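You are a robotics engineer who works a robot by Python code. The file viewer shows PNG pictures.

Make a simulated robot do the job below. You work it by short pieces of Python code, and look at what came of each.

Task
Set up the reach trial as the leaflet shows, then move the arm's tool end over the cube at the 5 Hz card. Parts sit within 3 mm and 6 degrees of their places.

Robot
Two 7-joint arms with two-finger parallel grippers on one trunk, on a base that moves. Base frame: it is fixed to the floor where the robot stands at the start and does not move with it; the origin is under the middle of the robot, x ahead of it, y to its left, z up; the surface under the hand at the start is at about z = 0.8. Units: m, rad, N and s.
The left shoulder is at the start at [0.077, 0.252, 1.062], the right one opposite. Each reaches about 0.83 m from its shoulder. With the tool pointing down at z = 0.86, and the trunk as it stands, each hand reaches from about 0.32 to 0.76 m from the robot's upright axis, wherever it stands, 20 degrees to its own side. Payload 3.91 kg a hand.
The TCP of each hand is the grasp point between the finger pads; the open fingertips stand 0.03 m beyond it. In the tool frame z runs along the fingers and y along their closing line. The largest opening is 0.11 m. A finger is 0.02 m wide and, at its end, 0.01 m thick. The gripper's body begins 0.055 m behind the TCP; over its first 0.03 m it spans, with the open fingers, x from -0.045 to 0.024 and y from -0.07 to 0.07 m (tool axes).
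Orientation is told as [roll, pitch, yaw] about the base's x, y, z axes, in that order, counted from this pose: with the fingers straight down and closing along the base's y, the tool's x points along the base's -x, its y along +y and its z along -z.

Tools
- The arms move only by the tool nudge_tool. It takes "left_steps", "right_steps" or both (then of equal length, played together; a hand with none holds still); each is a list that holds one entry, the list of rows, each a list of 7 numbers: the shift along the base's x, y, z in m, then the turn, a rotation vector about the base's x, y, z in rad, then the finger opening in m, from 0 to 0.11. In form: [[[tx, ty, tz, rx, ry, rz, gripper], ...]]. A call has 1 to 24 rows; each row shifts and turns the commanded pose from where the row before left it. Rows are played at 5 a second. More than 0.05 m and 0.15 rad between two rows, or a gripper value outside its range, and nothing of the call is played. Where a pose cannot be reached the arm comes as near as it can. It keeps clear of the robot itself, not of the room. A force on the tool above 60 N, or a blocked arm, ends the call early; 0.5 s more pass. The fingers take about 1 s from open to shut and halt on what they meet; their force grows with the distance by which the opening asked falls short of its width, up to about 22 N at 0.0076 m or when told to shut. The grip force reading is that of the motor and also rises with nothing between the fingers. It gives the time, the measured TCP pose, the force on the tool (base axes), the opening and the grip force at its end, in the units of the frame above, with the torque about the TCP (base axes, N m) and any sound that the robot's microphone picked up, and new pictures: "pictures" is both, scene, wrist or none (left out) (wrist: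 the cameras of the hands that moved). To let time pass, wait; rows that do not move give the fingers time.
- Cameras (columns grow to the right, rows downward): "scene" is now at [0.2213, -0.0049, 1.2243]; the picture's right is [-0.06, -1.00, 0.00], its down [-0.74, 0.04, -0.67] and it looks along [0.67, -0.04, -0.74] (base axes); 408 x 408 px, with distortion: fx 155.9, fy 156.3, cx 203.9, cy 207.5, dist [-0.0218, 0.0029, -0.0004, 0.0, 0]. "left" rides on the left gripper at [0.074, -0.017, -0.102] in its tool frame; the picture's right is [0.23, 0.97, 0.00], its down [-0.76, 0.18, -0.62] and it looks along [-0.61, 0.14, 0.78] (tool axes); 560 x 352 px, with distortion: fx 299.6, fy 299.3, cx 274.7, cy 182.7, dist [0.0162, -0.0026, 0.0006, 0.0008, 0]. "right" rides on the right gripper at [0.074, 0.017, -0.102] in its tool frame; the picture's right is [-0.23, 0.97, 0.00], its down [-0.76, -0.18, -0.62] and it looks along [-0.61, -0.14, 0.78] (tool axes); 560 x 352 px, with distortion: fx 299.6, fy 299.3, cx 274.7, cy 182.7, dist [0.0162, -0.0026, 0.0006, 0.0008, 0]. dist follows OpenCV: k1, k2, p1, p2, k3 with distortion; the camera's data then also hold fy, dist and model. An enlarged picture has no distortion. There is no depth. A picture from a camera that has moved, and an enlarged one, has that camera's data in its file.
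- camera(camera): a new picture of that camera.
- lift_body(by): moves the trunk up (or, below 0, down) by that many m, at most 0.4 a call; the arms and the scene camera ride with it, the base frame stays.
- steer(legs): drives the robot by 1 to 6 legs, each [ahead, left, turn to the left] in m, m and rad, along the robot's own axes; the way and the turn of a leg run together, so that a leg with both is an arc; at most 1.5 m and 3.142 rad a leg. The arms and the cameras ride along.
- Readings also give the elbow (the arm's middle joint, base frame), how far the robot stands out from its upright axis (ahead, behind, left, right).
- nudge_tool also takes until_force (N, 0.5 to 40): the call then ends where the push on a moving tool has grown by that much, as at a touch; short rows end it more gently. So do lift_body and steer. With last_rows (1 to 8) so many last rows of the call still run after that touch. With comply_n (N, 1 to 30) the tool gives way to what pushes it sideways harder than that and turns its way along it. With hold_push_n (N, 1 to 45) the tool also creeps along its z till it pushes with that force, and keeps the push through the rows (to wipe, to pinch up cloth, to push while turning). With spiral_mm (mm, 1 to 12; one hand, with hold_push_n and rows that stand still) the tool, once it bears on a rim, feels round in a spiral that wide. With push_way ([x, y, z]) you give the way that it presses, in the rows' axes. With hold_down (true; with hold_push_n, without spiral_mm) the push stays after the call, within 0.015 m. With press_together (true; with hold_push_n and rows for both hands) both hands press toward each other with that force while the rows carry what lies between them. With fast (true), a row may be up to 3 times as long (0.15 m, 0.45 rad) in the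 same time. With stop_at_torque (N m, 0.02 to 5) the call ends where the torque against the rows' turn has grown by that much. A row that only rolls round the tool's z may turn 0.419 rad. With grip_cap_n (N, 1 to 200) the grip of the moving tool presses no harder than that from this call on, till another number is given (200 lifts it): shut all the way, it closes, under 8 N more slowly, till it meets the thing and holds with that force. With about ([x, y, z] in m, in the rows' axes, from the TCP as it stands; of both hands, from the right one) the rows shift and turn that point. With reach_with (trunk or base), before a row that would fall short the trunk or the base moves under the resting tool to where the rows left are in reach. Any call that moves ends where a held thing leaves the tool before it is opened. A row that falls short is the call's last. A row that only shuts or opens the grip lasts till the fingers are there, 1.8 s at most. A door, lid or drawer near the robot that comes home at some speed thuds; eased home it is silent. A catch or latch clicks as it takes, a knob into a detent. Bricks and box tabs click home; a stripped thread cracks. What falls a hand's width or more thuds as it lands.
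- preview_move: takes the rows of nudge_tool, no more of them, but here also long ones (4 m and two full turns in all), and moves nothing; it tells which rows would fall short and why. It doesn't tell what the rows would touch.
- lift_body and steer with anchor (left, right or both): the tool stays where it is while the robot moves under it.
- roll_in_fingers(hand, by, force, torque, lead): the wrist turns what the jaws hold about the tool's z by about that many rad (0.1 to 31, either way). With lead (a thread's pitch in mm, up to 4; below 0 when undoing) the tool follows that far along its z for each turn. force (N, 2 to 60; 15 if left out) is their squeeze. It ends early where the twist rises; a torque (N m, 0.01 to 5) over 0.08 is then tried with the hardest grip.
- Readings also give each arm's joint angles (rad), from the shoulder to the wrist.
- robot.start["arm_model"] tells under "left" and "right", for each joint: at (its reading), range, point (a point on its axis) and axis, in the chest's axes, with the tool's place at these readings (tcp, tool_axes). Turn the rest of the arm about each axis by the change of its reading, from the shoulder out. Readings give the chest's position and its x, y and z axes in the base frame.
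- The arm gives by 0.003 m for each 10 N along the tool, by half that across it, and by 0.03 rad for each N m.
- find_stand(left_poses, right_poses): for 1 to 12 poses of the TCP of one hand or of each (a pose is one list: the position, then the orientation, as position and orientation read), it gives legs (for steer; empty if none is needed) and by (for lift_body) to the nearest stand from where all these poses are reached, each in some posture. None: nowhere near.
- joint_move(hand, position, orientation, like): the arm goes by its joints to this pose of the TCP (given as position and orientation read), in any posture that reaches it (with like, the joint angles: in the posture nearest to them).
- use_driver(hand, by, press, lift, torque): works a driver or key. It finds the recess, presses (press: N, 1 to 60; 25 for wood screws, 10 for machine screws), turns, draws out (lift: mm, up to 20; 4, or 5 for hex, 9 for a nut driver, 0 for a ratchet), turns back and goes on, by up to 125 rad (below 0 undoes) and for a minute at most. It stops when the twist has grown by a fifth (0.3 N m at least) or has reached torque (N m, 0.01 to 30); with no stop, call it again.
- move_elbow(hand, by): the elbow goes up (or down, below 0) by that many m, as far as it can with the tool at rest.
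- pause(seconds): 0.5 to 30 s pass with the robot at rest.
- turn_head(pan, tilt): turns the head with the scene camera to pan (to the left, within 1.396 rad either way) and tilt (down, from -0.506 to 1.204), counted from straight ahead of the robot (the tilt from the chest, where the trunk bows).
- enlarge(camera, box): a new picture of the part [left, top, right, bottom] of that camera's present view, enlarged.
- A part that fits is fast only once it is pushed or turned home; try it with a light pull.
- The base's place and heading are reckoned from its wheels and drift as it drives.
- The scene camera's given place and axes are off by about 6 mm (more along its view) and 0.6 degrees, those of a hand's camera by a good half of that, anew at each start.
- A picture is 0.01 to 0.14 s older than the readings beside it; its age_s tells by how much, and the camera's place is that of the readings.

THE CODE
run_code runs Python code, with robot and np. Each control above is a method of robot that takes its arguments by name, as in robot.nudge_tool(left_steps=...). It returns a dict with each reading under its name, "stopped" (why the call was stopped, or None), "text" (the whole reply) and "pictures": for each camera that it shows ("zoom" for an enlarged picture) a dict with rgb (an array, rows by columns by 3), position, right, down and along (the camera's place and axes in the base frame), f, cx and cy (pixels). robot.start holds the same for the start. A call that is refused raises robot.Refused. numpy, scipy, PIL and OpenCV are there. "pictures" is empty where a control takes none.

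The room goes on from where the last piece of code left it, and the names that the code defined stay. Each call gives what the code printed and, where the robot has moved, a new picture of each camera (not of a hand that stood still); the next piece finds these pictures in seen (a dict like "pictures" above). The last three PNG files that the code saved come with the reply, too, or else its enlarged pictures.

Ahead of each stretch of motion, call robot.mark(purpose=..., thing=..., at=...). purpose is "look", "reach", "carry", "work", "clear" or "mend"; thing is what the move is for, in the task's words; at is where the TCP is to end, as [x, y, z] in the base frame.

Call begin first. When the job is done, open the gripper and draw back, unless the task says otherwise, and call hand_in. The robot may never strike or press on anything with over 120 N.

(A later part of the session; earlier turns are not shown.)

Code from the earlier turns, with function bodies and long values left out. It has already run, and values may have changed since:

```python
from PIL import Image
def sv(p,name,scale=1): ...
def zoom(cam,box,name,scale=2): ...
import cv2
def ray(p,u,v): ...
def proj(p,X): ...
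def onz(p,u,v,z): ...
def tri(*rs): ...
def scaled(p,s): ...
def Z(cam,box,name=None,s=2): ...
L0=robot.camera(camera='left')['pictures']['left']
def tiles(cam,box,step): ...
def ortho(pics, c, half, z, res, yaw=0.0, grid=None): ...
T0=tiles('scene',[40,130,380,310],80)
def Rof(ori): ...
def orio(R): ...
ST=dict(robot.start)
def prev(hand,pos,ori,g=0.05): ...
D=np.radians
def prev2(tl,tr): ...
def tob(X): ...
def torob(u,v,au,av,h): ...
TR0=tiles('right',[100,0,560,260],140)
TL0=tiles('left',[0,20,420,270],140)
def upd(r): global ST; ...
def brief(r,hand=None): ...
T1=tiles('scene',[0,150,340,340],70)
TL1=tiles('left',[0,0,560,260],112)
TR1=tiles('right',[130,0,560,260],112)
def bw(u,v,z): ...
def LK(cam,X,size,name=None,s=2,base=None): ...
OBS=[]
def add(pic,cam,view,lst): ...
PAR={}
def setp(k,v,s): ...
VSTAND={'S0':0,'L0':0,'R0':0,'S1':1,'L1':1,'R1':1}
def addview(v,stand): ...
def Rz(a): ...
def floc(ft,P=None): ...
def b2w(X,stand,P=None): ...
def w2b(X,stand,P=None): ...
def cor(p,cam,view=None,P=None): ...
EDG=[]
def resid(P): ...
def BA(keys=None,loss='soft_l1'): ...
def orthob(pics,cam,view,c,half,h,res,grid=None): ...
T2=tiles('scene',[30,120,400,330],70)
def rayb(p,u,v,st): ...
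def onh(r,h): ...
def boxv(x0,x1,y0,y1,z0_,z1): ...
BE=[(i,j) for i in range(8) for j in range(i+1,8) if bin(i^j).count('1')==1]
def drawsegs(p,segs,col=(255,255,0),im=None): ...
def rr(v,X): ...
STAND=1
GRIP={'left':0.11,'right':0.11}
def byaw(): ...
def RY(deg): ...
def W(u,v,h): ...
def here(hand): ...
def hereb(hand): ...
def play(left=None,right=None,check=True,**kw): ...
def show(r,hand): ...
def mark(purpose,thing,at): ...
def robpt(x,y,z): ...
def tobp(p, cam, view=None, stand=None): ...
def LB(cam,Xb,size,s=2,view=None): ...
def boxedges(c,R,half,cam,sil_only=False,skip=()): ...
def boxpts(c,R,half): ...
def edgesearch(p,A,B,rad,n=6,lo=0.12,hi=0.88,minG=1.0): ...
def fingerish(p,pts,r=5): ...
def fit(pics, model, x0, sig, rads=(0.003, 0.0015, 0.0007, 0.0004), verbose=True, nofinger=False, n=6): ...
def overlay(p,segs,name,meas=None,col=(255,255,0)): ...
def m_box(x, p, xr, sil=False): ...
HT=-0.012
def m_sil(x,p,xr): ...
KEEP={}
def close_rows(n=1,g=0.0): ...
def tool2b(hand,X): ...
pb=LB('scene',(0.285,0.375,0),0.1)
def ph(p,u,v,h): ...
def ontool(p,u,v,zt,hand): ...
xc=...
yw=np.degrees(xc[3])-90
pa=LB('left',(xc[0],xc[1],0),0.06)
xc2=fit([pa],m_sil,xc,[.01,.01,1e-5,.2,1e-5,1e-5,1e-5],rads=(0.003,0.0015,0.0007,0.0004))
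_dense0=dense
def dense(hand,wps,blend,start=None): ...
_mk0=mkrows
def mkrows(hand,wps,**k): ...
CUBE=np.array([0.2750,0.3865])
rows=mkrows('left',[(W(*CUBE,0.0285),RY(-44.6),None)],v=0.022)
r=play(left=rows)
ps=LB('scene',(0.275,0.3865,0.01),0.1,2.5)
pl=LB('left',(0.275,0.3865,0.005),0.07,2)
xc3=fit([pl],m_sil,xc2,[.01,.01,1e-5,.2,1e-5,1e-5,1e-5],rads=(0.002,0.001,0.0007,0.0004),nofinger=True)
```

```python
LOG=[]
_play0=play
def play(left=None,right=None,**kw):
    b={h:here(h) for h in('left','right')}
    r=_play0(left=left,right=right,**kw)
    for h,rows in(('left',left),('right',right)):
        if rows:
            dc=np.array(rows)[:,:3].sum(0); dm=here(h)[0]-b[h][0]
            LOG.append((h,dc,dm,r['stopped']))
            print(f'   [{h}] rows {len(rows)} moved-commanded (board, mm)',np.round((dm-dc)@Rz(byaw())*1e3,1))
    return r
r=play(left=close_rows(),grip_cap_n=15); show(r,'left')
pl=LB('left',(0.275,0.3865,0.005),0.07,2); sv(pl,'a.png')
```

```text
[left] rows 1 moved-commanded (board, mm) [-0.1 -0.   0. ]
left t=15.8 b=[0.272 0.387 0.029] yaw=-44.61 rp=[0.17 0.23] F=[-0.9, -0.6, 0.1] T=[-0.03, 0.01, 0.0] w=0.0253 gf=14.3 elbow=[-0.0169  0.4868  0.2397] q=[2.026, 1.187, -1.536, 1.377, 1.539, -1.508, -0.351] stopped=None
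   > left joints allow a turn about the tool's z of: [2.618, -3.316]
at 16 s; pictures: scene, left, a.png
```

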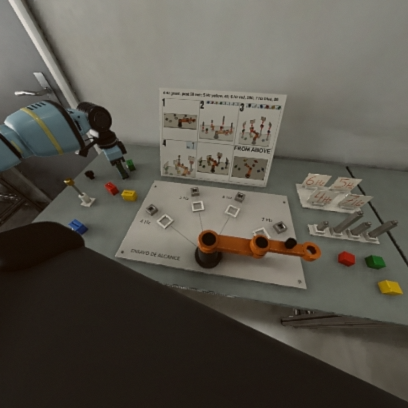

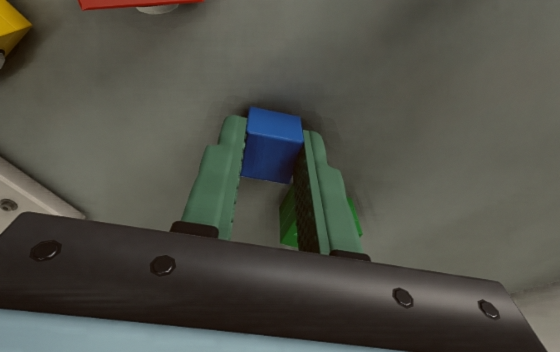

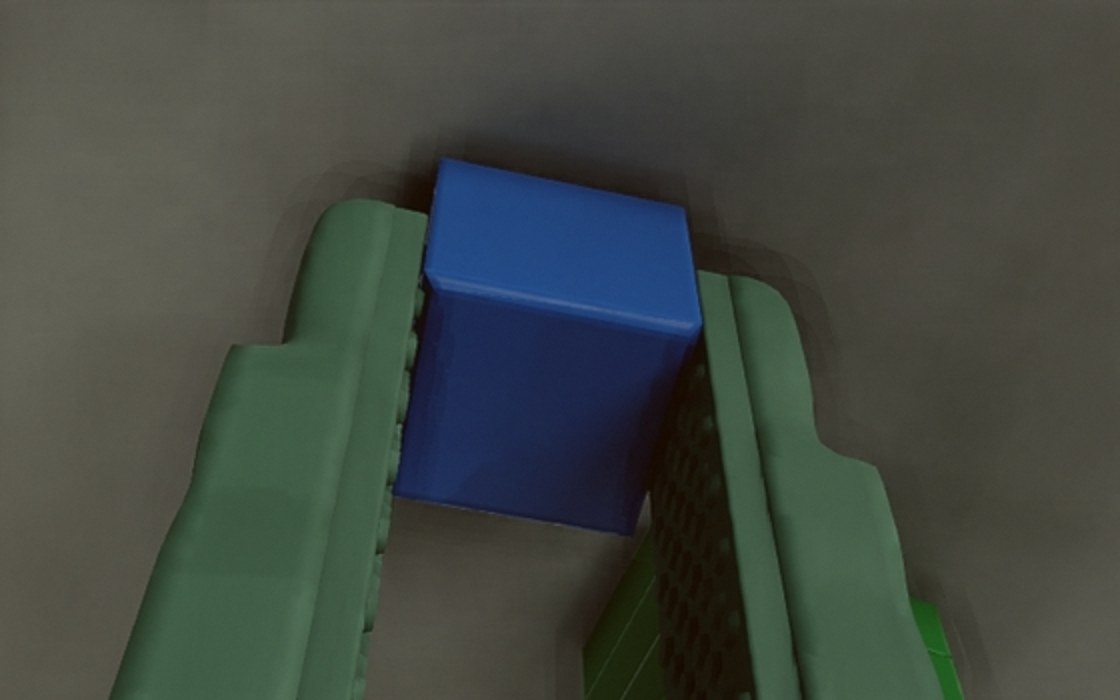

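```python
def toolb(hand):
    p,R=here(hand); return w2b(p,STAND),Rz(byaw()).T@R
def fingers(hand,m=0.0008):
    w=ST[hand+'_grip_width']/2; out=[]
    for s in(1,-1):
        out.append(tool2b(hand,boxv(-.0105-m,.0105+m,s*(w-0.0002),s*(w+.0105+m),-0.005,.030+m)))
        out.append(tool2b(hand,boxv(-.0115-m,.0115+m,s*(w-0.0002),s*(w+.017+m),-0.055,.008+m)))
    out.append(tool2b(hand,boxv(-.02,.019,-.056,.056,-.075,-.054)))
    return out
def occmask(p,occ,dil=3):
    H,Wd=p['rgb'].shape[:2]; M=np.zeros((H,Wd),np.uint8)
    for V in occ:
        V=np.asarray(V)
        if ((V-p['position'])@p['along']).min()<0.005: continue
        uv=np.clip(proj(p,V),-20000,20000); cv2.fillConvexPoly(M,cv2.convexHull(uv.astype(np.int32)),1)
    return cv2.dilate(M,np.ones((2*dil+1,2*dil+1),np.uint8))>0
_es0=edgesearch
def edgesearch(p,A,B,rad,**k):
    pts=_es0(p,A,B,rad,**k); M=p.get('mask')
    if M is not None and len(pts): pts=pts[~M[np.clip(pts[:,1].astype(int),0,M.shape[0]-1),np.clip(pts[:,0].astype(int),0,M.shape[1]-1)]]
    return pts
def masked(p,occ,dil=4):
    q=dict(p); q['mask']=occmask(p,occ,dil); return q
def inhand(hand,X,yaw):
    P,R=toolb(hand); return (np.asarray(X)-P)@R, yaw-D(hereb(hand)[1])
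def fromhand(hand,H):
    P,R=toolb(hand); return P+R@H[0], H[1]+D(hereb(hand)[1])
CS=0.026
pm=masked(pl,fingers('left'))
x0=xc3.copy(); x0[0]-=0.0012;x0[1]-=0.0012
xg=fit([pm],m_sil,x0,[.01,.01,1e-5,.2,1e-5,1e-5,1e-5],rads=(0.0015,0.001,0.0007,0.0004),n=10)
im=overlay(pm,m_box(xg,pm,xg),None,fit.meas[0])
for V in fingers('left'): im=drawsegs(pm,[(V[i],V[j]) for i,j in BE],(0,255,255),im)
im.save('a.png')
HELD=inhand('left',[xg[0],xg[1],HT],xg[3]); print(HELD)
def station(k,kind):
    a=PAR['ang'][k-4]; r_=PAR['rf' if kind=='F' else 'rs'][0]; return np.array([r_*np.cos(a),r_*np.sin(a)]),a
def tcp_for(hand,H,Xb,yawpart_deg):
    # tool pose (world) that puts the held part's reference point at Xb with that yaw
    yaw=yawpart_deg-np.degrees(H[1]); R=RY(yaw); return W(*Xb)-R@H[0],R
F7,a7=station(7,'F')
pt,Rt=tcp_for('left',HELD,(F7[0],F7[1],0.024),120); print(w2b(pt,STAND))
p0=hereb('left')[0]
mark('carry','blue cube',pt-[0,0,0.024])
rows=mkrows('left',[(W(p0[0],p0[1],0.125),None),(W(0.17,0.17,0.135),RY(-10)),(pt+[0,0,0.07],Rt),(pt,Rt)],blend=[0.045,0.1,0.035],v=0.047)
print(len(rows))
r=play(left=rows); show(r,'left')
```

```text
fit [ 0.2746  0.3846 -0.011   0.8045  0.026   0.026   0.024 ] n 21 med|r| mm 0.081 inl 21
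(array([-0.0037,  0.0001,  0.041 ]), np.float64(1.5830314407390356))
[ 0.0818 -0.1491  0.065 ]
18
   [left] rows 18 moved-commanded (board, mm) [2.6 0.4 0.9]
left t=19.8 b=[ 0.0844 -0.1487  0.0659] yaw=29.07 rp=[-0.17  0.34] F=[0.0, -0.4, -0.8] T=[-0.02, 0.02, 0.0] w=0.0253 gf=14.0 elbow=[0.0903 0.1605 0.2634] q=[2.171, 0.108, -1.611, 1.562, 1.614, -1.531, 2.196] stopped=None
   > left joints allow a turn about the tool's z of: [5.061, -0.873]
at 20 s; pictures: scene, left, a.png
```

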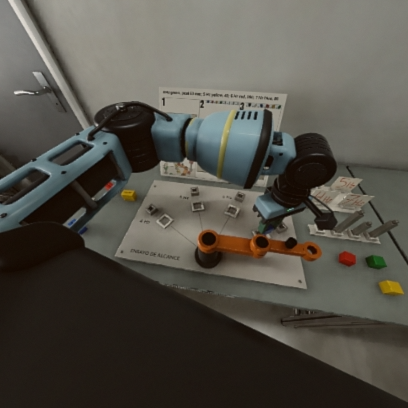

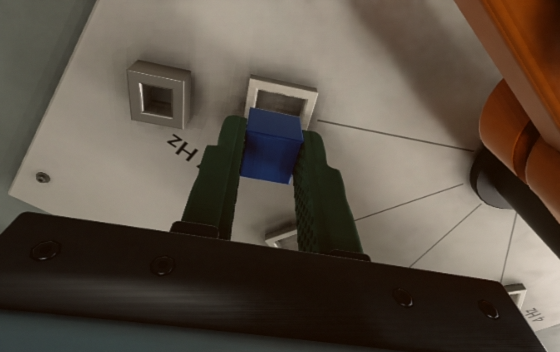

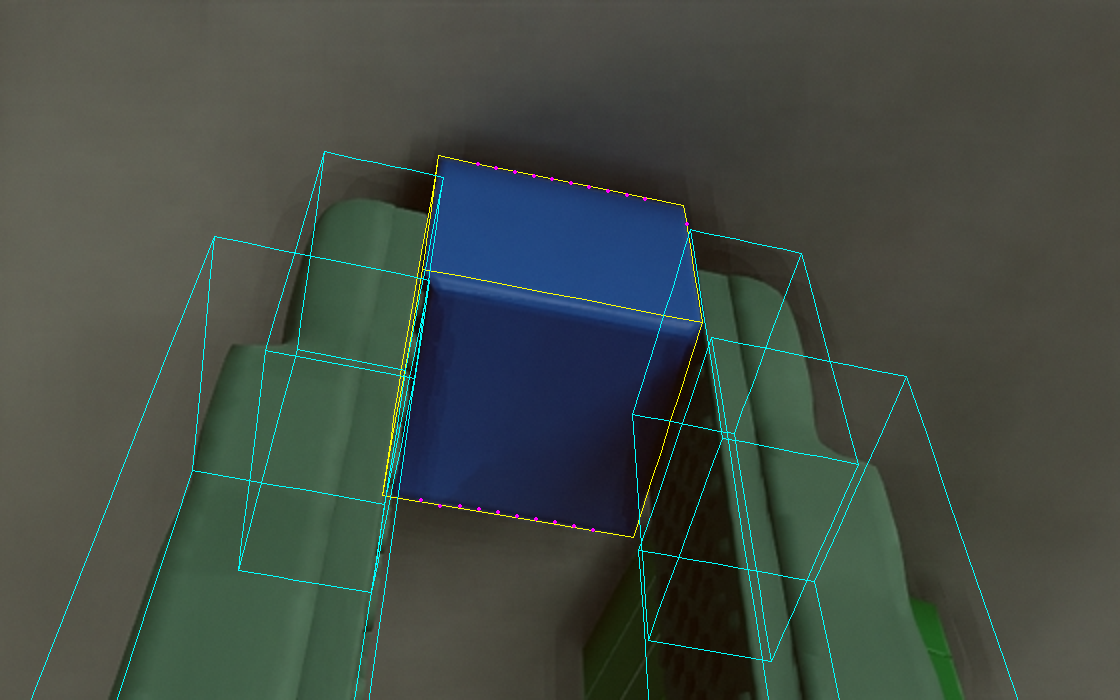

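```python
def m_station(ks,kinds='FS'):
    # x: du,dv,dh,dyaw (about the first station's frame) of the whole board
    def model(x,p,xr):
        segs=[]; piv=np.r_[station(ks[0],kinds[0])[0],0]
        for k in ks:
            for kind in kinds:
                c,a=station(k,kind); h,z=(PAR['hf'][0],PAR['zf'][0]) if kind=='F' else (PAR['hs'][0],PAR['zs'][0])
                half=np.array([h,h,z/2]); c3=np.r_[c,z/2]
                g=lambda x:(Rz(x[3])@(c3-piv)+piv+x[:3],Rz(a+x[3]),half)
                V=boxpts(*g(x)); segs+=[(V[i],V[j]) for i,j in boxedges(*g(xr),p['position'])]
        return segs
    return model
def heldbox(hand,H,size):
    X,y=fromhand(hand,H); return boxpts(X+[0,0,size[2]/2],Rz(y),np.array(size)/2)
pf=LB('left',(F7[0],F7[1],0.012),0.06); S7,_=station(7,'S'); pk=LB('left',(S7[0],S7[1],0.008),0.06)
occ=fingers('left')+[heldbox('left',HELD,[CS+.001]*3)]
pfm,pkm=masked(pf,occ),masked(pk,occ)
md=m_station([7])
xb=fit([pfm,pkm],md,[0,0,0,0],[.005,.005,.003,.03],n=10,rads=(0.002,0.001,0.0006,0.0004))
overlay(pfm,md(xb,pfm,xb),'a.png',fit.meas[0]);overlay(pkm,md(xb,pkm,xb),'b.png',fit.meas[1])
X,y=fromhand('left',HELD); pm=masked(pf,fingers('left'))
xg=fit([pm],m_sil,[X[0],X[1],X[2]+.001,y,CS,CS,CS-.002],[.003,.003,1e-5,.05,1e-5,1e-5,1e-5],rads=(0.001,0.0007,0.0004),n=10)
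overlay(pm,m_box(xg,pm,xg),'c.png',fit.meas[0]); print(X,np.degrees(y),np.degrees(xg[3]),F7)
```

```text
fit [-0.0006  0.0004  0.0012  0.0056] n 144 med|r| mm 0.108 inl 129
fit [ 0.087  -0.1472  0.0259  2.1126  0.026   0.026   0.024 ] n 11 med|r| mm 0.045 inl 11
[ 0.0875 -0.1471  0.0249] 119.7748926093734 121.04423322097432 [ 0.085  -0.1472]
at 20 s; pictures: a.png, b.png, c.png
```

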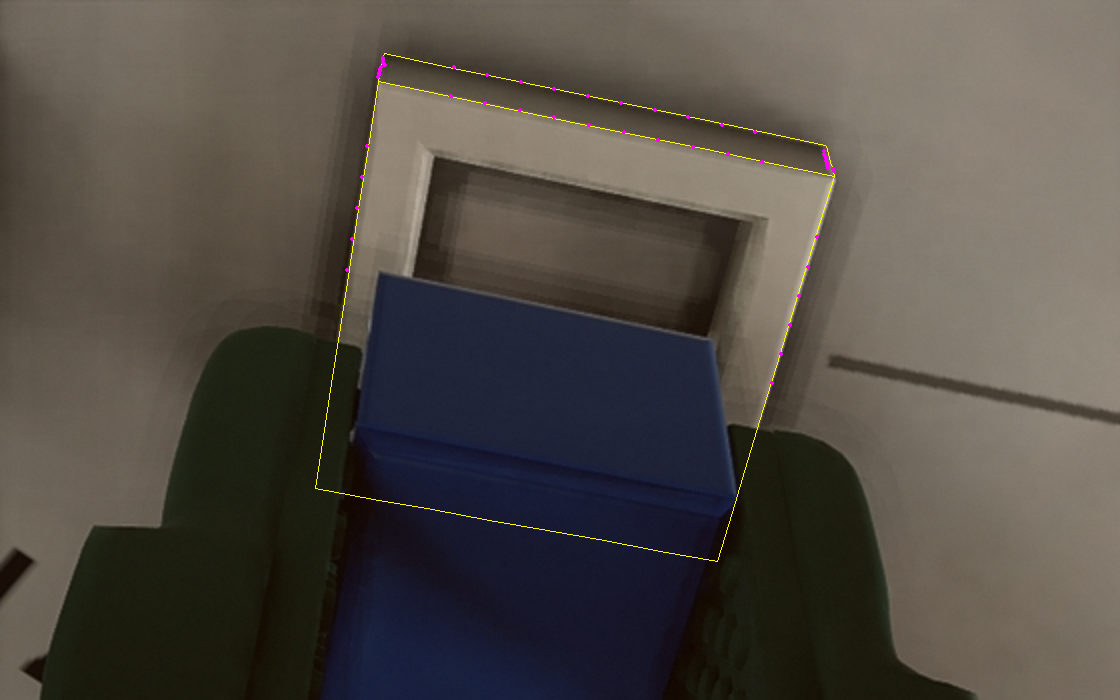

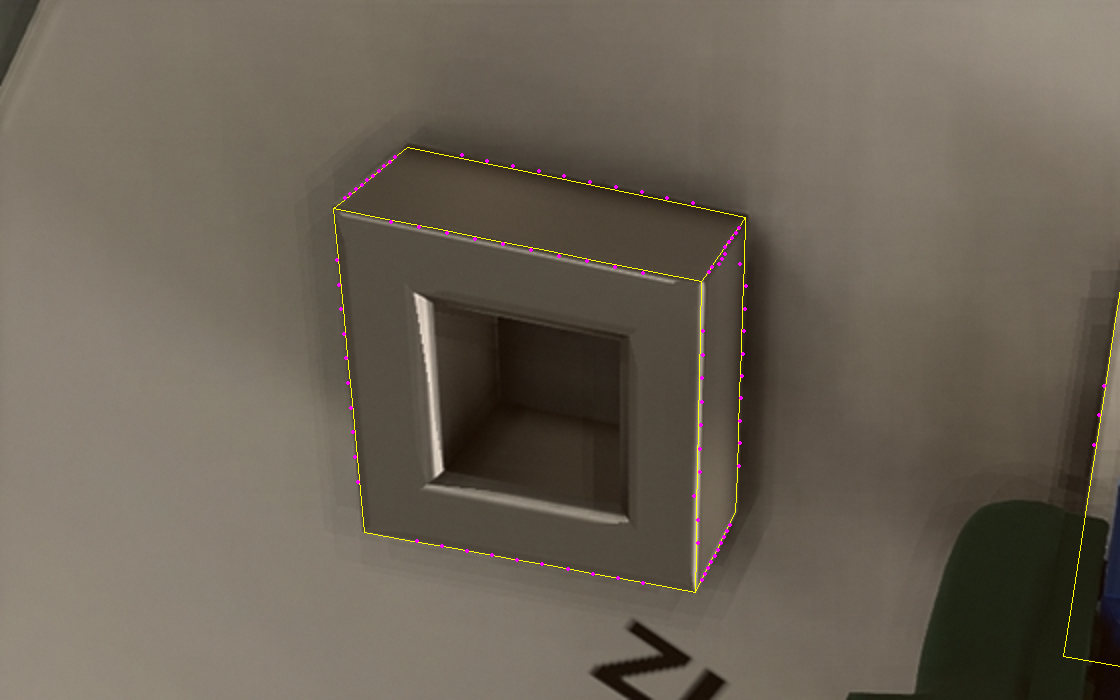

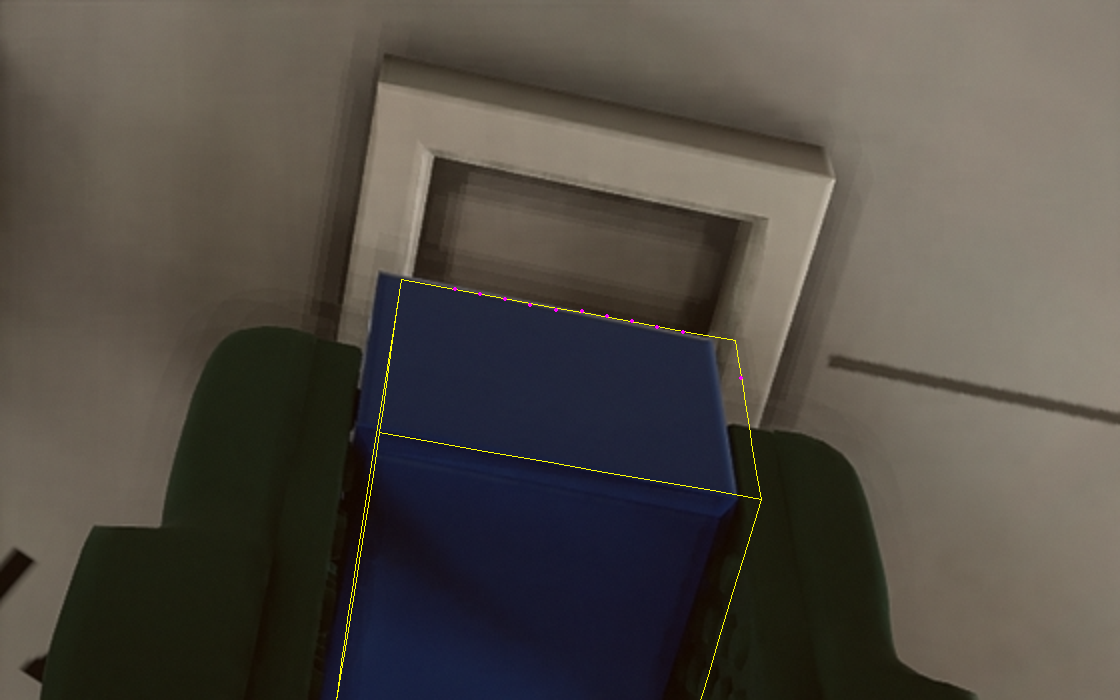

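```python
P_,R_=here('left'); raw=pf['raw']
print('cam in tool',(raw['position']-P_)@R_, raw['right']@R_, raw['along']@R_)
for nm,pic,Pp,oo in (('L0',L0,robot.start['left_position'],robot.start['left_orientation']),('pl',pl['raw'],W(0.272,0.387,0.029),[D(.17),D(.23),D(-44.61)+byaw()])):
    print(nm,(pic['position']-np.array(Pp))@Rof(oo),pic['right']@Rof(oo),pic['along']@Rof(oo))
def m_front(x,p,xr):
    # only the edges of the face that looks at the camera
    g=lambda x:(np.array([x[0],x[1],x[2]+x[6]/2]),Rz(x[3]),np.array(x[4:7])/2)
    c,R,h=g(xr); cl=(p['position']-c)@R; ax=int(np.argmax(np.abs(cl[:2])-h[:2])); sg=np.sign(cl[ax])
    c,R,h=g(x); out=[]
    def pt(a,z):
        v=np.zeros(3); v[ax]=sg*h[ax]; v[1-ax]=a*h[1-ax]; v[2]=z*h[2]; return c+R@v
    return [(pt(-1,-1),pt(1,-1)),(pt(-1,-1),pt(-1,-.1)),(pt(1,-1),pt(1,-.1))]
for nm,pp,xx in (('now',pf,[X[0]+.001,X[1]-.0016,X[2]+.001,y]),('pick',pl,[0.2746-.0005,0.3846-.0005,HT+.001,0.8045])):
    xg=fit([pp],m_front,xx+[CS,CS,CS-.002],[.003,.003,1e-5,.05,1e-5,1e-5,1e-5],rads=(0.0012,0.0007,0.0004),n=8)
    overlay(pp,m_box(xg,pp,xg),nm+'.png',fit.meas[0])
    if nm=='now': XG=xg; print(inhand('left',[xg[0],xg[1],xg[2]-.001],xg[3]))
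```

```text
cam in tool [ 0.0736 -0.0179 -0.1022] [0.228  0.9736 0.0003] [-0.6064  0.1418  0.7824]
L0 [ 0.0718 -0.0175 -0.102 ] [ 0.2279  0.9737 -0.0014] [-0.6071  0.1433  0.7816]
pl [ 0.0725 -0.0162 -0.1012] [ 0.2293  0.9733 -0.0019] [-0.6076  0.1447  0.781 ]
fit [ 0.0879 -0.1488  0.0259  2.109   0.026   0.026   0.024 ] n 24 med|r| mm 0.036 inl 22
(array([-0.0033, -0.0016,  0.041 ]), np.float64(1.6015928970770015))
fit [ 0.2747  0.3846 -0.011   0.8026  0.026   0.026   0.024 ] n 24 med|r| mm 0.017 inl 24
at 20 s; pictures: now.png, pick.png
```

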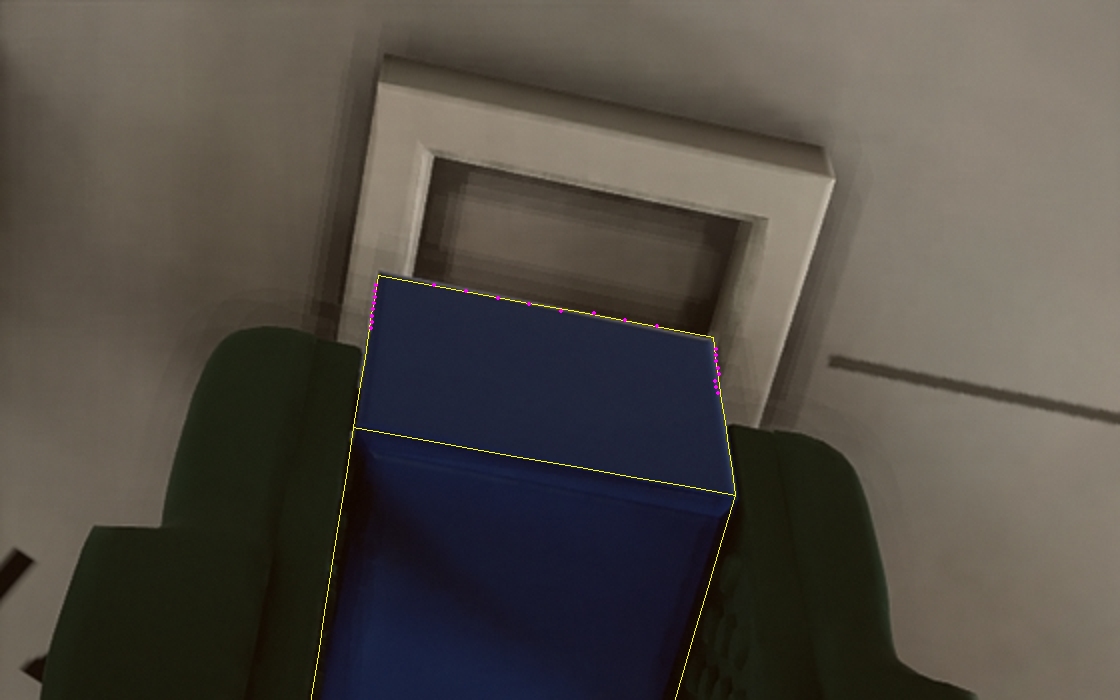

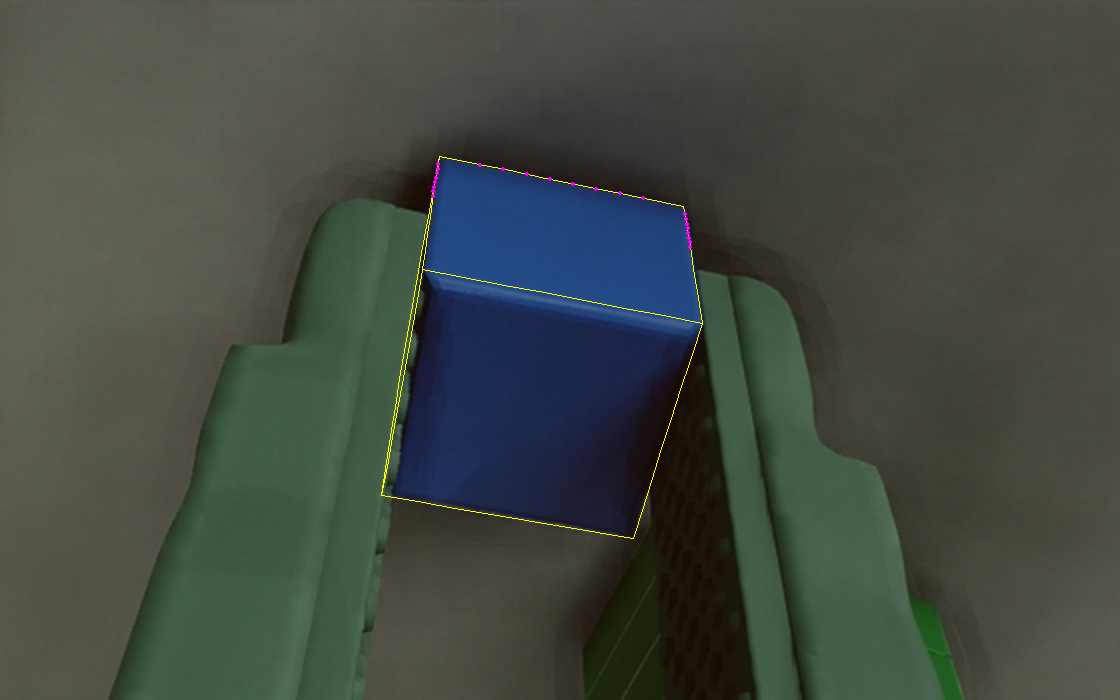

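```python
def vname(kind,k,i): return (kind,k,(-1,1)[i>>2&1],(-1,1)[i>>1&1],i&1)
def stationedges(praw,cam,view,k,kind,occ=(),rads=(0.0015,0.0008,0.0005),store=True):
    st=VSTAND[view]; p=tobp(praw,cam,view,st)
    if len(occ): p=masked(p,occ)
    md=m_station([k],kind)
    try: x=fit([p],md,[0,0,0,0],[.002,.002,1e-5,.02],rads=rads,verbose=False,n=6)
    except Exception as e: return 0
    c,a=station(k,kind); h,z=(PAR['hf'][0],PAR['zf'][0]) if kind=='F' else (PAR['hs'][0],PAR['zs'][0])
    ed=boxedges(np.r_[c,z/2]+x[:3],Rz(a+x[3]),np.array([h,h,z/2]),p['position']); segs=md(x,p,x)
    if len(ed)!=len(fit.meas[0]): return 0
    meta={kk:v for kk,v in praw.items() if kk not in('rgb','_f')}; good=[]
    for (i,j),(A,B),pts in zip(ed,segs,fit.meas[0]):
        if len(pts)<4 or (i^j)==1: continue
        a_,b_=proj(p,np.array([A,B])); t=(b_-a_)/np.linalg.norm(b_-a_); sc=p['f']/((A-p['position'])@p['along'])
        e=(pts-a_)@np.array([-t[1],t[0]])/sc; ok=np.abs(e-np.median(e))<0.00015
        if ok.sum()>=4 and abs(np.median(e))<0.0004:
            q=pts[ok]; m=len(q)//2; good.append((meta,cam,view,vname(kind,k,i),vname(kind,k,j),np.array([q[:m].mean(0),q[m:].mean(0)]),max(0.00012*sc,0.4)))
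    if len(good)>=3 and store: EDG.extend(good)
    return len(good)
def besttile(tl,cam,view,X):
    best=None
    for t in tl:
        p=tobp(t,cam,view,VSTAND[view])
        if (X-p['position'])@p['along']<0.03: continue
        u,v=proj(p,X); H,Wd=t['rgb'].shape[:2]; m=min(u,v,Wd-u,H-v)
        if m>10 and(best is None or m>best[0]): best=(m,t)
    return None if best is None else best[1]
TOY=[boxv(-.022,.022,-.022,.022,0,.1),boxv(-.018,.018,-.13,0,.075,.1),boxv(-.018,.018,-.228,-.09,.095,.118),boxv(-.009,.009,-.171,-.153,.11,.14)]
for tl,cam,view in((T0,'scene','S0'),(T1,'scene','S1'),(T2,'scene','S2'),(TL0,'left','L0'),(TL1,'left','L1'),(TR0,'right','R0'),(TR1,'right','R1')):
    o=[]
    for k in(4,5,6,7):
        for kind in'FS':
            t=besttile(tl,cam,view,np.r_[station(k,kind)[0],0.005])
            o.append('-' if t is None else stationedges(scaled(t,2),cam,view,k,kind,TOY,rads=(0.002,0.001,0.0006)))
    print(view,o)
def liveview(cam,view,items,occ=(),size=0.055):
    addview(view,STAND); base=robot.camera(camera=cam)['pictures'][cam]; o=[]
    pb=tobp(base,cam,view)
    for k,kind in items:
        X=np.r_[station(k,kind)[0],0.005]
        if (X-pb['position'])@pb['along']<0.03: o.append('-'); continue
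        u,v=proj(pb,X); H,Wd=base['rgb'].shape[:2]
        if not(0<u<Wd and 0<v<H): o.append('-'); continue
        o.append(stationedges(LK(cam,W(*X),size,None,2,base),cam,view,k,kind,list(occ)+TOY,rads=(0.002,0.001,0.0006)))
    print(view,o)
ALL=[(k,kd) for k in(4,5,6,7) for kd in'FS']
liveview('left','L3',ALL,occ); liveview('scene','S3',ALL)
OBS_all=list(OBS); OBS[:]=[o for o in OBS if o[3][0]=='B' or o[2] in('L0','R0')]
import time; t=time.time(); s,SD=BA(); print(time.time()-t,len(EDG))
for k in PAR: print(k,np.round(PAR[k]*1e3,2) if k!='ang' else np.degrees(PAR[k]),np.round(SD[k]*1e3,2))
```

```text
S0 [3, 3, 5, 3, 4, 5, 0, 2]
S1 [5, 5, 1, 0, 5, 4, 2, 5]
S2 [5, 5, 5, 5, 5, 4, 2, 5]
L0 [4, 0, 0, '-', 3, 0, 0, 0]
L1 [6, 5, 6, 5, 4, 5, 3, 1]
R0 ['-', '-', 1, 0, 0, 3, 1, 5]
R1 ['-', '-', '-', '-', 6, 3, 2, 5]
L3 [1, 0, 0, 0, 1, 0, 2, 4]
S3 [6, 4, 3, 5, 4, 5, 0, 0]
28.21907687187195 175
bd0 [ 528.31  112.09 -294.66] [1.05 1.04 2.52]
bd1 [ 531.28  117.73 -283.29] [0.98 0.99 2.38]
zb [812.99] [2.22]
ang [ 60.0356  19.9729 -20.0255 -59.9865] [0.51 0.37 0.35 0.42]
rf [170.18] [0.35]
rs [235.34] [0.49]
hf [19.13] [0.04]
hs [13.98] [0.04]
zf [6.64] [0.05]
zs [15.71] [0.06]
brd [ -44.84  263.69 -249.5   250.  ] [0.5  0.84 0.57 1.  ]
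cscene [ 0.03  1.78 -4.04 -2.78  0.77  0.29] [1.25 1.52 2.05 0.95 1.74 1.93]
cleft [ 1.67 -2.2  -0.96 -1.71 -2.76  3.09] [1.09 1.46 1.91 1.14 1.81 1.94]
cright [ 0.96  1.33  0.2  -2.09 -2.06 -3.91] [1.24 1.49 2.12 1.63 2.29 2.14]
vS0 [-0.08 -0.01  0.33 -0.24  0.1   0.16] [0.77 0.71 0.68 1.01 1.13 1.  ]
vL0 [-0.16 -0.25 -0.54  0.38 -0.64  0.08] [0.48 0.47 0.52 0.91 1.   0.83]
vR0 [ 0.34  0.27  0.14  0.29 -0.17 -0.13] [0.52 0.49 0.47 0.92 0.9  0.92]
vS1 [-0.09 -0.44  0.65 -0.14  0.29  0.55] [0.69 0.67 0.62 0.99 1.04 0.84]
vL1 [ 0.3   0.08  0.67 -0.45  0.52  0.1 ] [0.49 0.43 0.53 0.92 0.96 0.83]
vR1 [-0.27 -0.19 -0.14 -0.43  0.05 -0.07] [0.49 0.47 0.47 0.94 0.9  0.91]
vS2 [ 0.14  0.09 -0.59 -0.1  -0.28  0.01] [0.67 0.63 0.59 0.95 1.04 0.82]
vL3 [-0.03  0.04 -0.08 -0.04 -0.06 -0.01] [0.47 0.46 0.46 0.99 0.99 0.99]
vS3 [ 0.03  0.47 -0.45  0.37 -0.07 -0.73] [0.68 0.67 0.6  1.05 1.07 0.83]
at 20 s; pictures: 335_zoom.png, 336_zoom.png, 337_zoom.png
```

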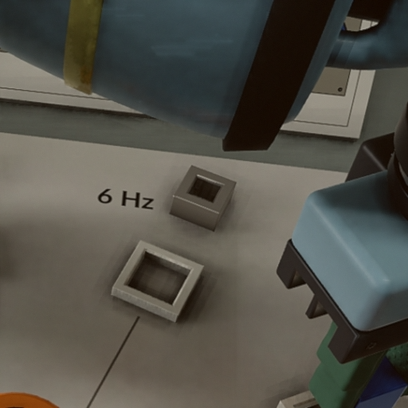

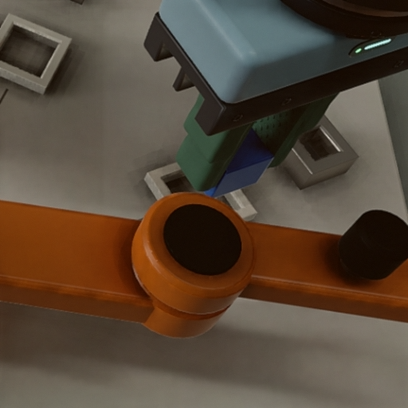

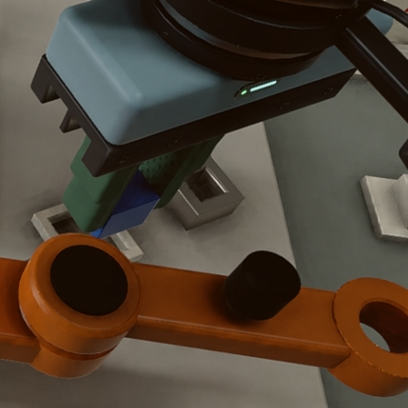

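```python
pf=tobp(dict(pf['raw'],rgb=pf['rgb']),'left'); pk=tobp(dict(pk['raw'],rgb=pk['rgb']),'left'); plk=tobp(dict(pl['raw'],rgb=pl['rgb']),'left')
F7,a7=station(7,'F')
xg=fit([pf],m_front,list(XG[:4])+[CS,CS,CS-.002],[.003,.003,.003,.05,1e-5,1e-5,1e-5],rads=(0.0012,0.0007,0.0004),n=8)
xp=fit([plk],m_front,[0.2747,0.3846,HT+.001,0.8026,CS,CS,CS-.002],[.003,.003,.003,.05,1e-5,1e-5,1e-5],rads=(0.0012,0.0007,0.0004),n=8)
print('depth below cam now',pf['position'][2]-xg[2],'pick',plk['position'][2]-xp[2],'pick by table',plk['position'][2]-HT-.001)
occ=fingers('left')+[boxpts(np.array([xg[0],xg[1],xg[2]+.012]),Rz(xg[3]),np.array([.0135]*3))]
pfm,pkm=masked(pf,occ),masked(pk,occ)
xb=fit([pfm,pkm],md,[0,0,0,0],[.005,.005,.003,.03],n=10,rads=(0.002,0.001,0.0006,0.0004))
xb1=fit([pfm],m_station([7],'F'),xb,[.005,.005,1e-5,.03],n=10,rads=(0.001,0.0006,0.0004))
print('delta',F7+xb1[:2]-xg[:2],'dh',xb1[2]-(xg[2]-.001),'dyaw',np.degrees(a7+np.pi+xb1[3]-xg[3]))
```

```text
fit [ 0.0874 -0.1496  0.0261  2.1126  0.026   0.026   0.024 ] n 24 med|r| mm 0.044 inl 22
fit [ 0.2741  0.3853 -0.0103  0.801   0.026   0.026   0.024 ] n 24 med|r| mm 0.010 inl 24
depth below cam now 0.14212096575934555 pick 0.14034662591381342 pick by table 0.14099823265005618
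fit [-0.001  -0.0002  0.0013  0.0018] n 141 med|r| mm 0.032 inl 139
fit [-0.0009 -0.0003  0.0013 -0.0005] n 48 med|r| mm 0.014 inl 44
delta [-0.0032  0.002 ] dh -0.023808169980501753 dyaw -1.055010488755303
at 20 s; pictures: none, as the robot has not moved
```

```python
def bvec(d): return Rz(byaw())@np.asarray(d,float)
def row(hand,d,dyaw=0.,g=None,rv=None):
    return [float(x) for x in np.r_[bvec(d),(0,0,D(dyaw)) if rv is None else rv,GRIP[hand] if g is None else g]]
def campos(cam): return tobp(robot.camera(camera=cam)['pictures'][cam],cam)['position']
def lower(hand,dxy,dyaw,first,rest,force=4.,step=0.004,**kw):
    rows=[row(hand,(dxy[0]*.6,dxy[1]*.6,-first*.4),dyaw*.6),row(hand,(dxy[0]*.4,dxy[1]*.4,-first*.6),dyaw*.4)]
    n=int(np.ceil(rest/step)); rows+=[row(hand,(0,0,-rest/n))]*n
    c0=campos(hand); p0=hereb(hand)[0]
    r=play(**{hand:rows},until_force=force,**kw); show(r,hand)
    print('   went (mm): camera',np.round((campos(hand)-c0)*1e3,1),'tcp',np.round((hereb(hand)[0]-p0)*1e3,1))
    return r
r=lower('left',(-0.0029,0.0023),0,0.008,0.020)
sv(LB('left',(F7[0],F7[1],0.008),0.06),'a.png')
```

```text
[left] rows 7 moved-commanded (board, mm) [0.6 0.2 4.9]
left t=21.9 b=[ 0.0828 -0.1468  0.043 ] yaw=29.12 rp=[-0.17  0.34] F=[0.1, 1.1, 1.1] T=[0.01, -0.03, 0.01] w=0.0253 gf=13.8 elbow=[0.0924 0.1625 0.2517] q=[2.131, 0.115, -1.634, 1.58, 1.573, -1.503, 2.208] stopped=stopped in row 7 (left hand): the force on the tool changed by as much as was asked; the commanded pose now lies on the row's line, as far along as the tool got
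   > left joints allow a turn about the tool's z of: [5.061, -0.698]
   > stopped in row 7 (left hand): the force on the tool changed by as much as was asked; the commanded pose now lies on the row's line, as far along as the tool got
   went (mm): camera [ -3.    2.2 -24.6] tcp [ -2.3   2.5 -23.1]
at 22 s; pictures: scene, left, a.png
```

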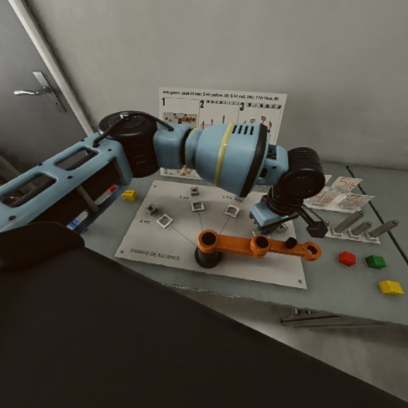

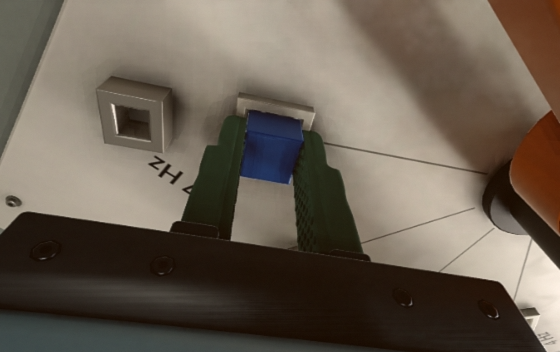

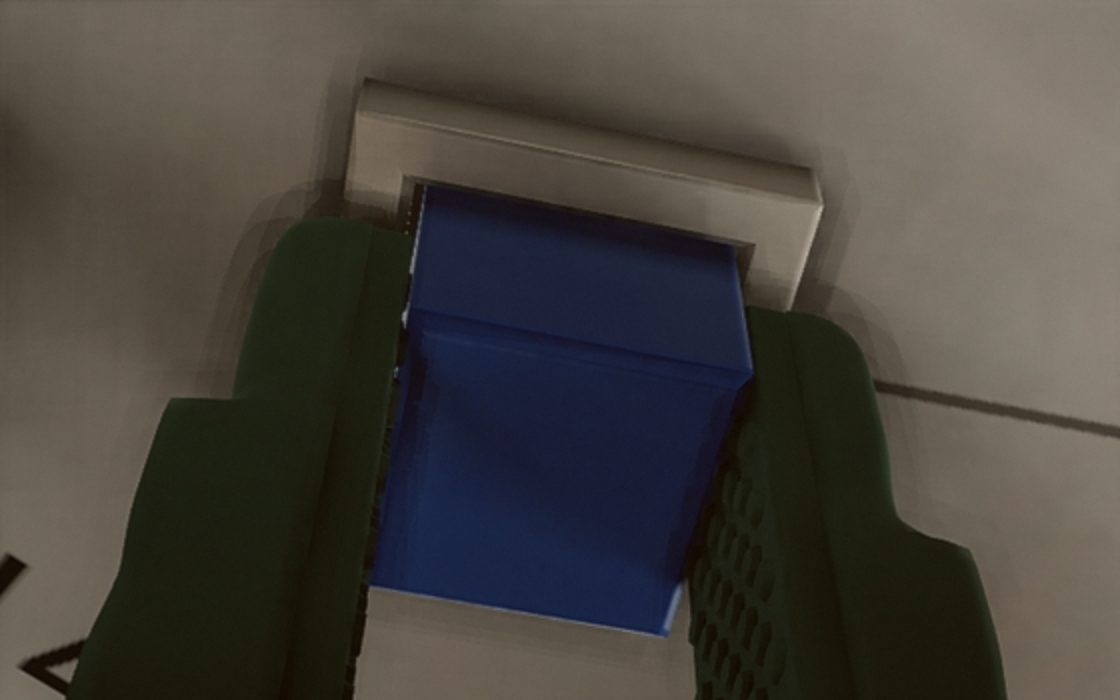

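```python
hd=ST['robot x, y, heading'][2]
park=robpt(0.38,0.43,1.04)
mark('clear','blue cube',park)
p0=hereb('left')[0]
r=play(left=close_rows(1,0.042))
rows=mkrows('left',[(W(p0[0],p0[1],0.15),None),(W(0.11,0.1,0.21),RY(45)),(park,RY(70),0.06)],blend=[0.04,0.1],v=0.047)
r=play(left=rows); show(r,'left')
S4=robot.camera(camera='scene')['pictures']['scene']
sv(LB('scene',(0.085,-0.147,0.01),0.1,2),'a.png')
mark('reach','green cube',W(0.047,-0.445,0.029))
r=upd(robot.steer(legs=[[0,0,float(D(26))]])); print(r['robot x, y, heading'],r['stopped'])
r=upd(robot.turn_head(pan=-0.4,tilt=0.9))
```

```text
[left] rows 1 moved-commanded (board, mm) [ 0.   0.  -0.1]
   [left] rows 15 moved-commanded (board, mm) [-0.5 -1.4 -4. ]
left t=26.0 b=[0.1003 0.3323 0.223 ] yaw=69.92 rp=[ 0.06 -0.17] F=[0.2, -0.1, 0.3] T=[-0.01, 0.01, 0.03] w=0.0602 gf=0.0 elbow=[-0.093   0.5348  0.2752] q=[2.433, 1.435, -1.36, 2.044, 1.857, -2.002, 2.131] stopped=None
   > left joints allow a turn about the tool's z of: [5.061, -0.873]
[0.1821, 0.2258, -0.078] None
at 29 s; pictures: scene, right, left, a.png
```

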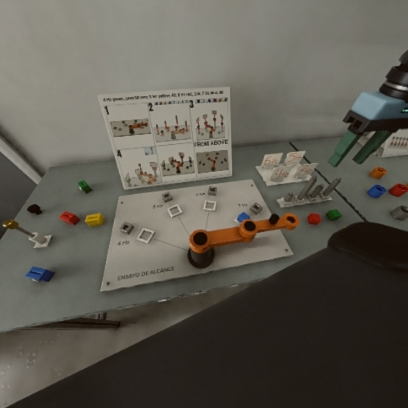

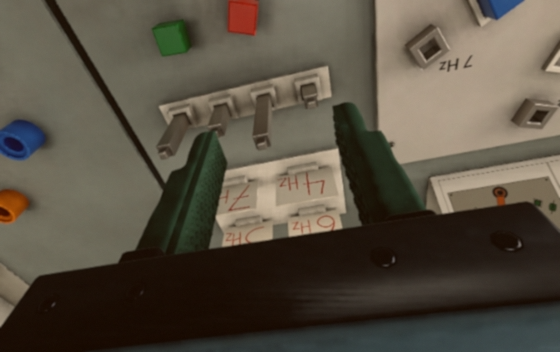

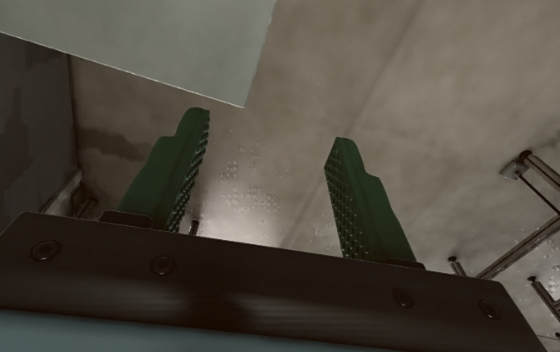

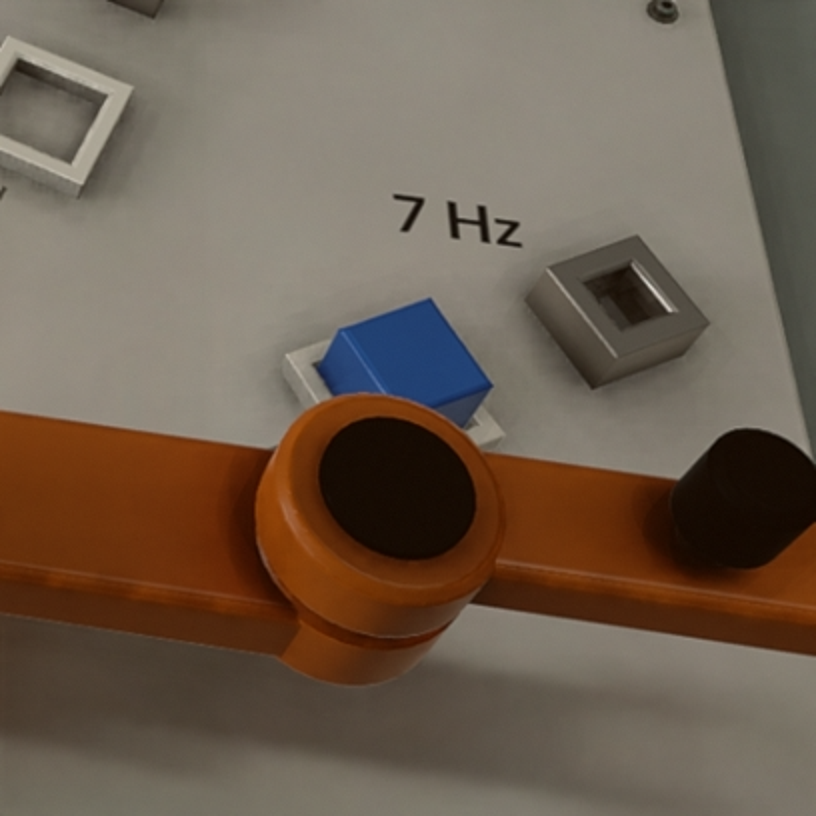

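```python
def newstand(n,items=ALL):
    global STAND
    setp('bd%d'%n,PAR['bd%d'%STAND].copy(),[1,1,1]); STAND=n
    base=robot.camera(camera='scene')['pictures']['scene']; data=[]
    for k,kind in items:
        c,a=station(k,kind); z=LK('scene',W(c[0],c[1],0.005),0.06,None,1,base); p=tobp(z,'scene')
        im=np.log(np.asarray(z['rgb']).astype(np.float32)+25); im=cv2.GaussianBlur(im,(0,0),1.5)
        gx=cv2.Sobel(im,-1,1,0);gy=cv2.Sobel(im,-1,0,1)
        segs=m_station([k],kind)(np.zeros(4),p,np.zeros(4)); pts=[];nr=[]
        for A,B in segs:
            if np.linalg.norm(A-B)<0.02: continue
            a_,b_=proj(p,np.array([A,B])); t=(b_-a_)/np.linalg.norm(b_-a_)
            pts.append(np.linspace(A,B,10)[1:-1]); nr+=[[-t[1],t[0]]]*8
        data.append((p,gx,gy,np.vstack(pts),np.array(nr)))
    def score(x):
        s=0
        for p,gx,gy,pts,nr in data:
            uv=proj(p,(pts-[0.15,0,0])@Rz(x[2]).T+[0.15+x[0],x[1],0]); i=np.clip(np.round(uv).astype(int),0,407)
            g=np.linalg.norm(gx[i[:,1],i[:,0]]*nr[:,:1]+gy[i[:,1],i[:,0]]*nr[:,1:],axis=1); s+=np.sqrt(g).sum()
        return s
    G=[(u,v,y) for u in np.arange(-.008,.0081,.001) for v in np.arange(-.01,.0101,.001) for y in np.arange(-.024,.0241,.004)]
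    sc=np.array([score(g) for g in G]); x=np.array(G[int(sc.argmax())]); print('coarse',x,sc.max(),np.percentile(sc,[50,99]))
    o=b2w(Rz(x[2])@np.array([-0.15,0,0])+[0.15+x[0],x[1],0],n); PAR['bd%d'%n]=np.array([o[0],o[1],PAR['bd%d'%n][2]+x[2]])
def BAlocal(keys):
    # fit only the named parameters, with only the observations that touch them
    global EDG,OBS
    E,O=EDG,OBS
    def rel(view): return ('v'+view in keys) or ('bd%d'%VSTAND[view] in keys)
    EDG=[e for e in E if rel(e[2])]; OBS=[o for o in O if rel(o[2])]
    try: s,SD=BA(keys)
    finally: EDG,OBS=E,O
    for k in keys: print(k,np.round(PAR[k]*1e3,2),np.round(SD[k]*1e3,2))
newstand(2)
liveview('scene','S5',ALL); liveview('right','R5',ALL,fingers('right'))
BAlocal(['bd2','vS5','vR5'])
print(hereb('right'))
T5=tiles('scene',[240,140,380,260],68); TR5=tiles('right',[130,0,380,260],100)
o,f=orthob(TR5,'right','R5',(0.17,-0.40),(0.2,0.15),HT,0.0004,grid=0.05); Image.fromarray(o).save('a.png')
```

```text
coarse [-0.001 -0.006 -0.012] 338.80028994375084 [199.9245 279.7312]
S5 [6, 5, 5, 4, 6, 5, 1, 5]
R5 ['-', '-', '-', '-', '-', 6, '-', 5]
bd2 [ 530.    114.54 -297.56] [0.57 0.56 1.01]
vS5 [-0.68 -0.58 -0.21 -1.35  0.32  1.49] [0.63 0.55 0.37 0.68 0.9  0.82]
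vR5 [-0.16 -0.25  0.2   0.1   0.98 -0.32] [0.48 0.45 0.43 0.92 0.95 0.85]
(array([ 0.0752, -0.3482,  0.226 ]), np.float64(-0.3692064250631906))
at 29 s; pictures: a.png
```

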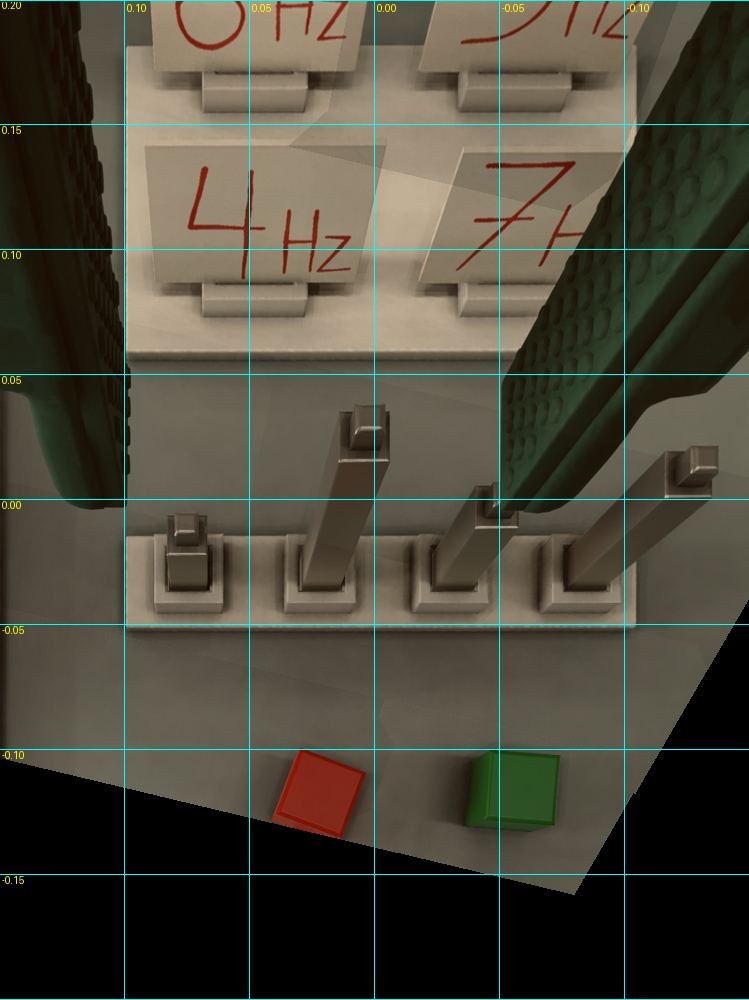

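```python
def tile_b(tl,cam,view,X,s=2):
    t=besttile(tl,cam,view,np.array(X,float)); return tobp(scaled(t,s),cam,view,VSTAND[view])
CUB={}
for nm,g in (('green',(0.052,-0.452,-2)),('red',(0.049,-0.376,-20)),('yellow',(-0.012,-0.452,0))):
    X=(g[0],g[1],0.0)
    pics=[tile_b(TR1,'right','R1',X),tile_b(T5,'scene','S5',X)]+([LB('right',X,0.07,view='R5')] if nm!='yellow' else [])
    x=fit(pics,m_sil,[g[0],g[1],HT+.001,D(g[2]),CS,CS,CS-.002],[.01,.01,.002,.2,1e-5,1e-5,1e-5],rads=(0.005,0.003,0.0015,0.001))
    CUB[nm]=x; print(nm,np.degrees(x[3]))
    if nm=='yellow': overlay(pics[0],m_box(x,pics[0],x),'c.png',fit.meas[0])
pp=LB('right',(0.135,-0.35,0.04),0.085,2.5,view='R5'); sv(pp,'a.png')
ps=LB('scene',(0.135,-0.40,0.03),0.2,2.5,view='S5'); sv(ps,'b.png')
```

```text
fit [ 0.0515 -0.4504 -0.0132 -0.0842  0.026   0.026   0.024 ] n 94 med|r| mm 0.128 inl 79
green -4.821479492087582
fit [ 0.0497 -0.3753 -0.0128 -0.3641  0.026   0.026   0.024 ] n 96 med|r| mm 0.208 inl 60
red -20.861601930040745
fit [-0.0121 -0.4558 -0.0143 -0.0559  0.026   0.026   0.024 ] n 46 med|r| mm 0.100 inl 42
yellow -3.203454796828675
at 29 s; pictures: c.png, a.png, b.png
```

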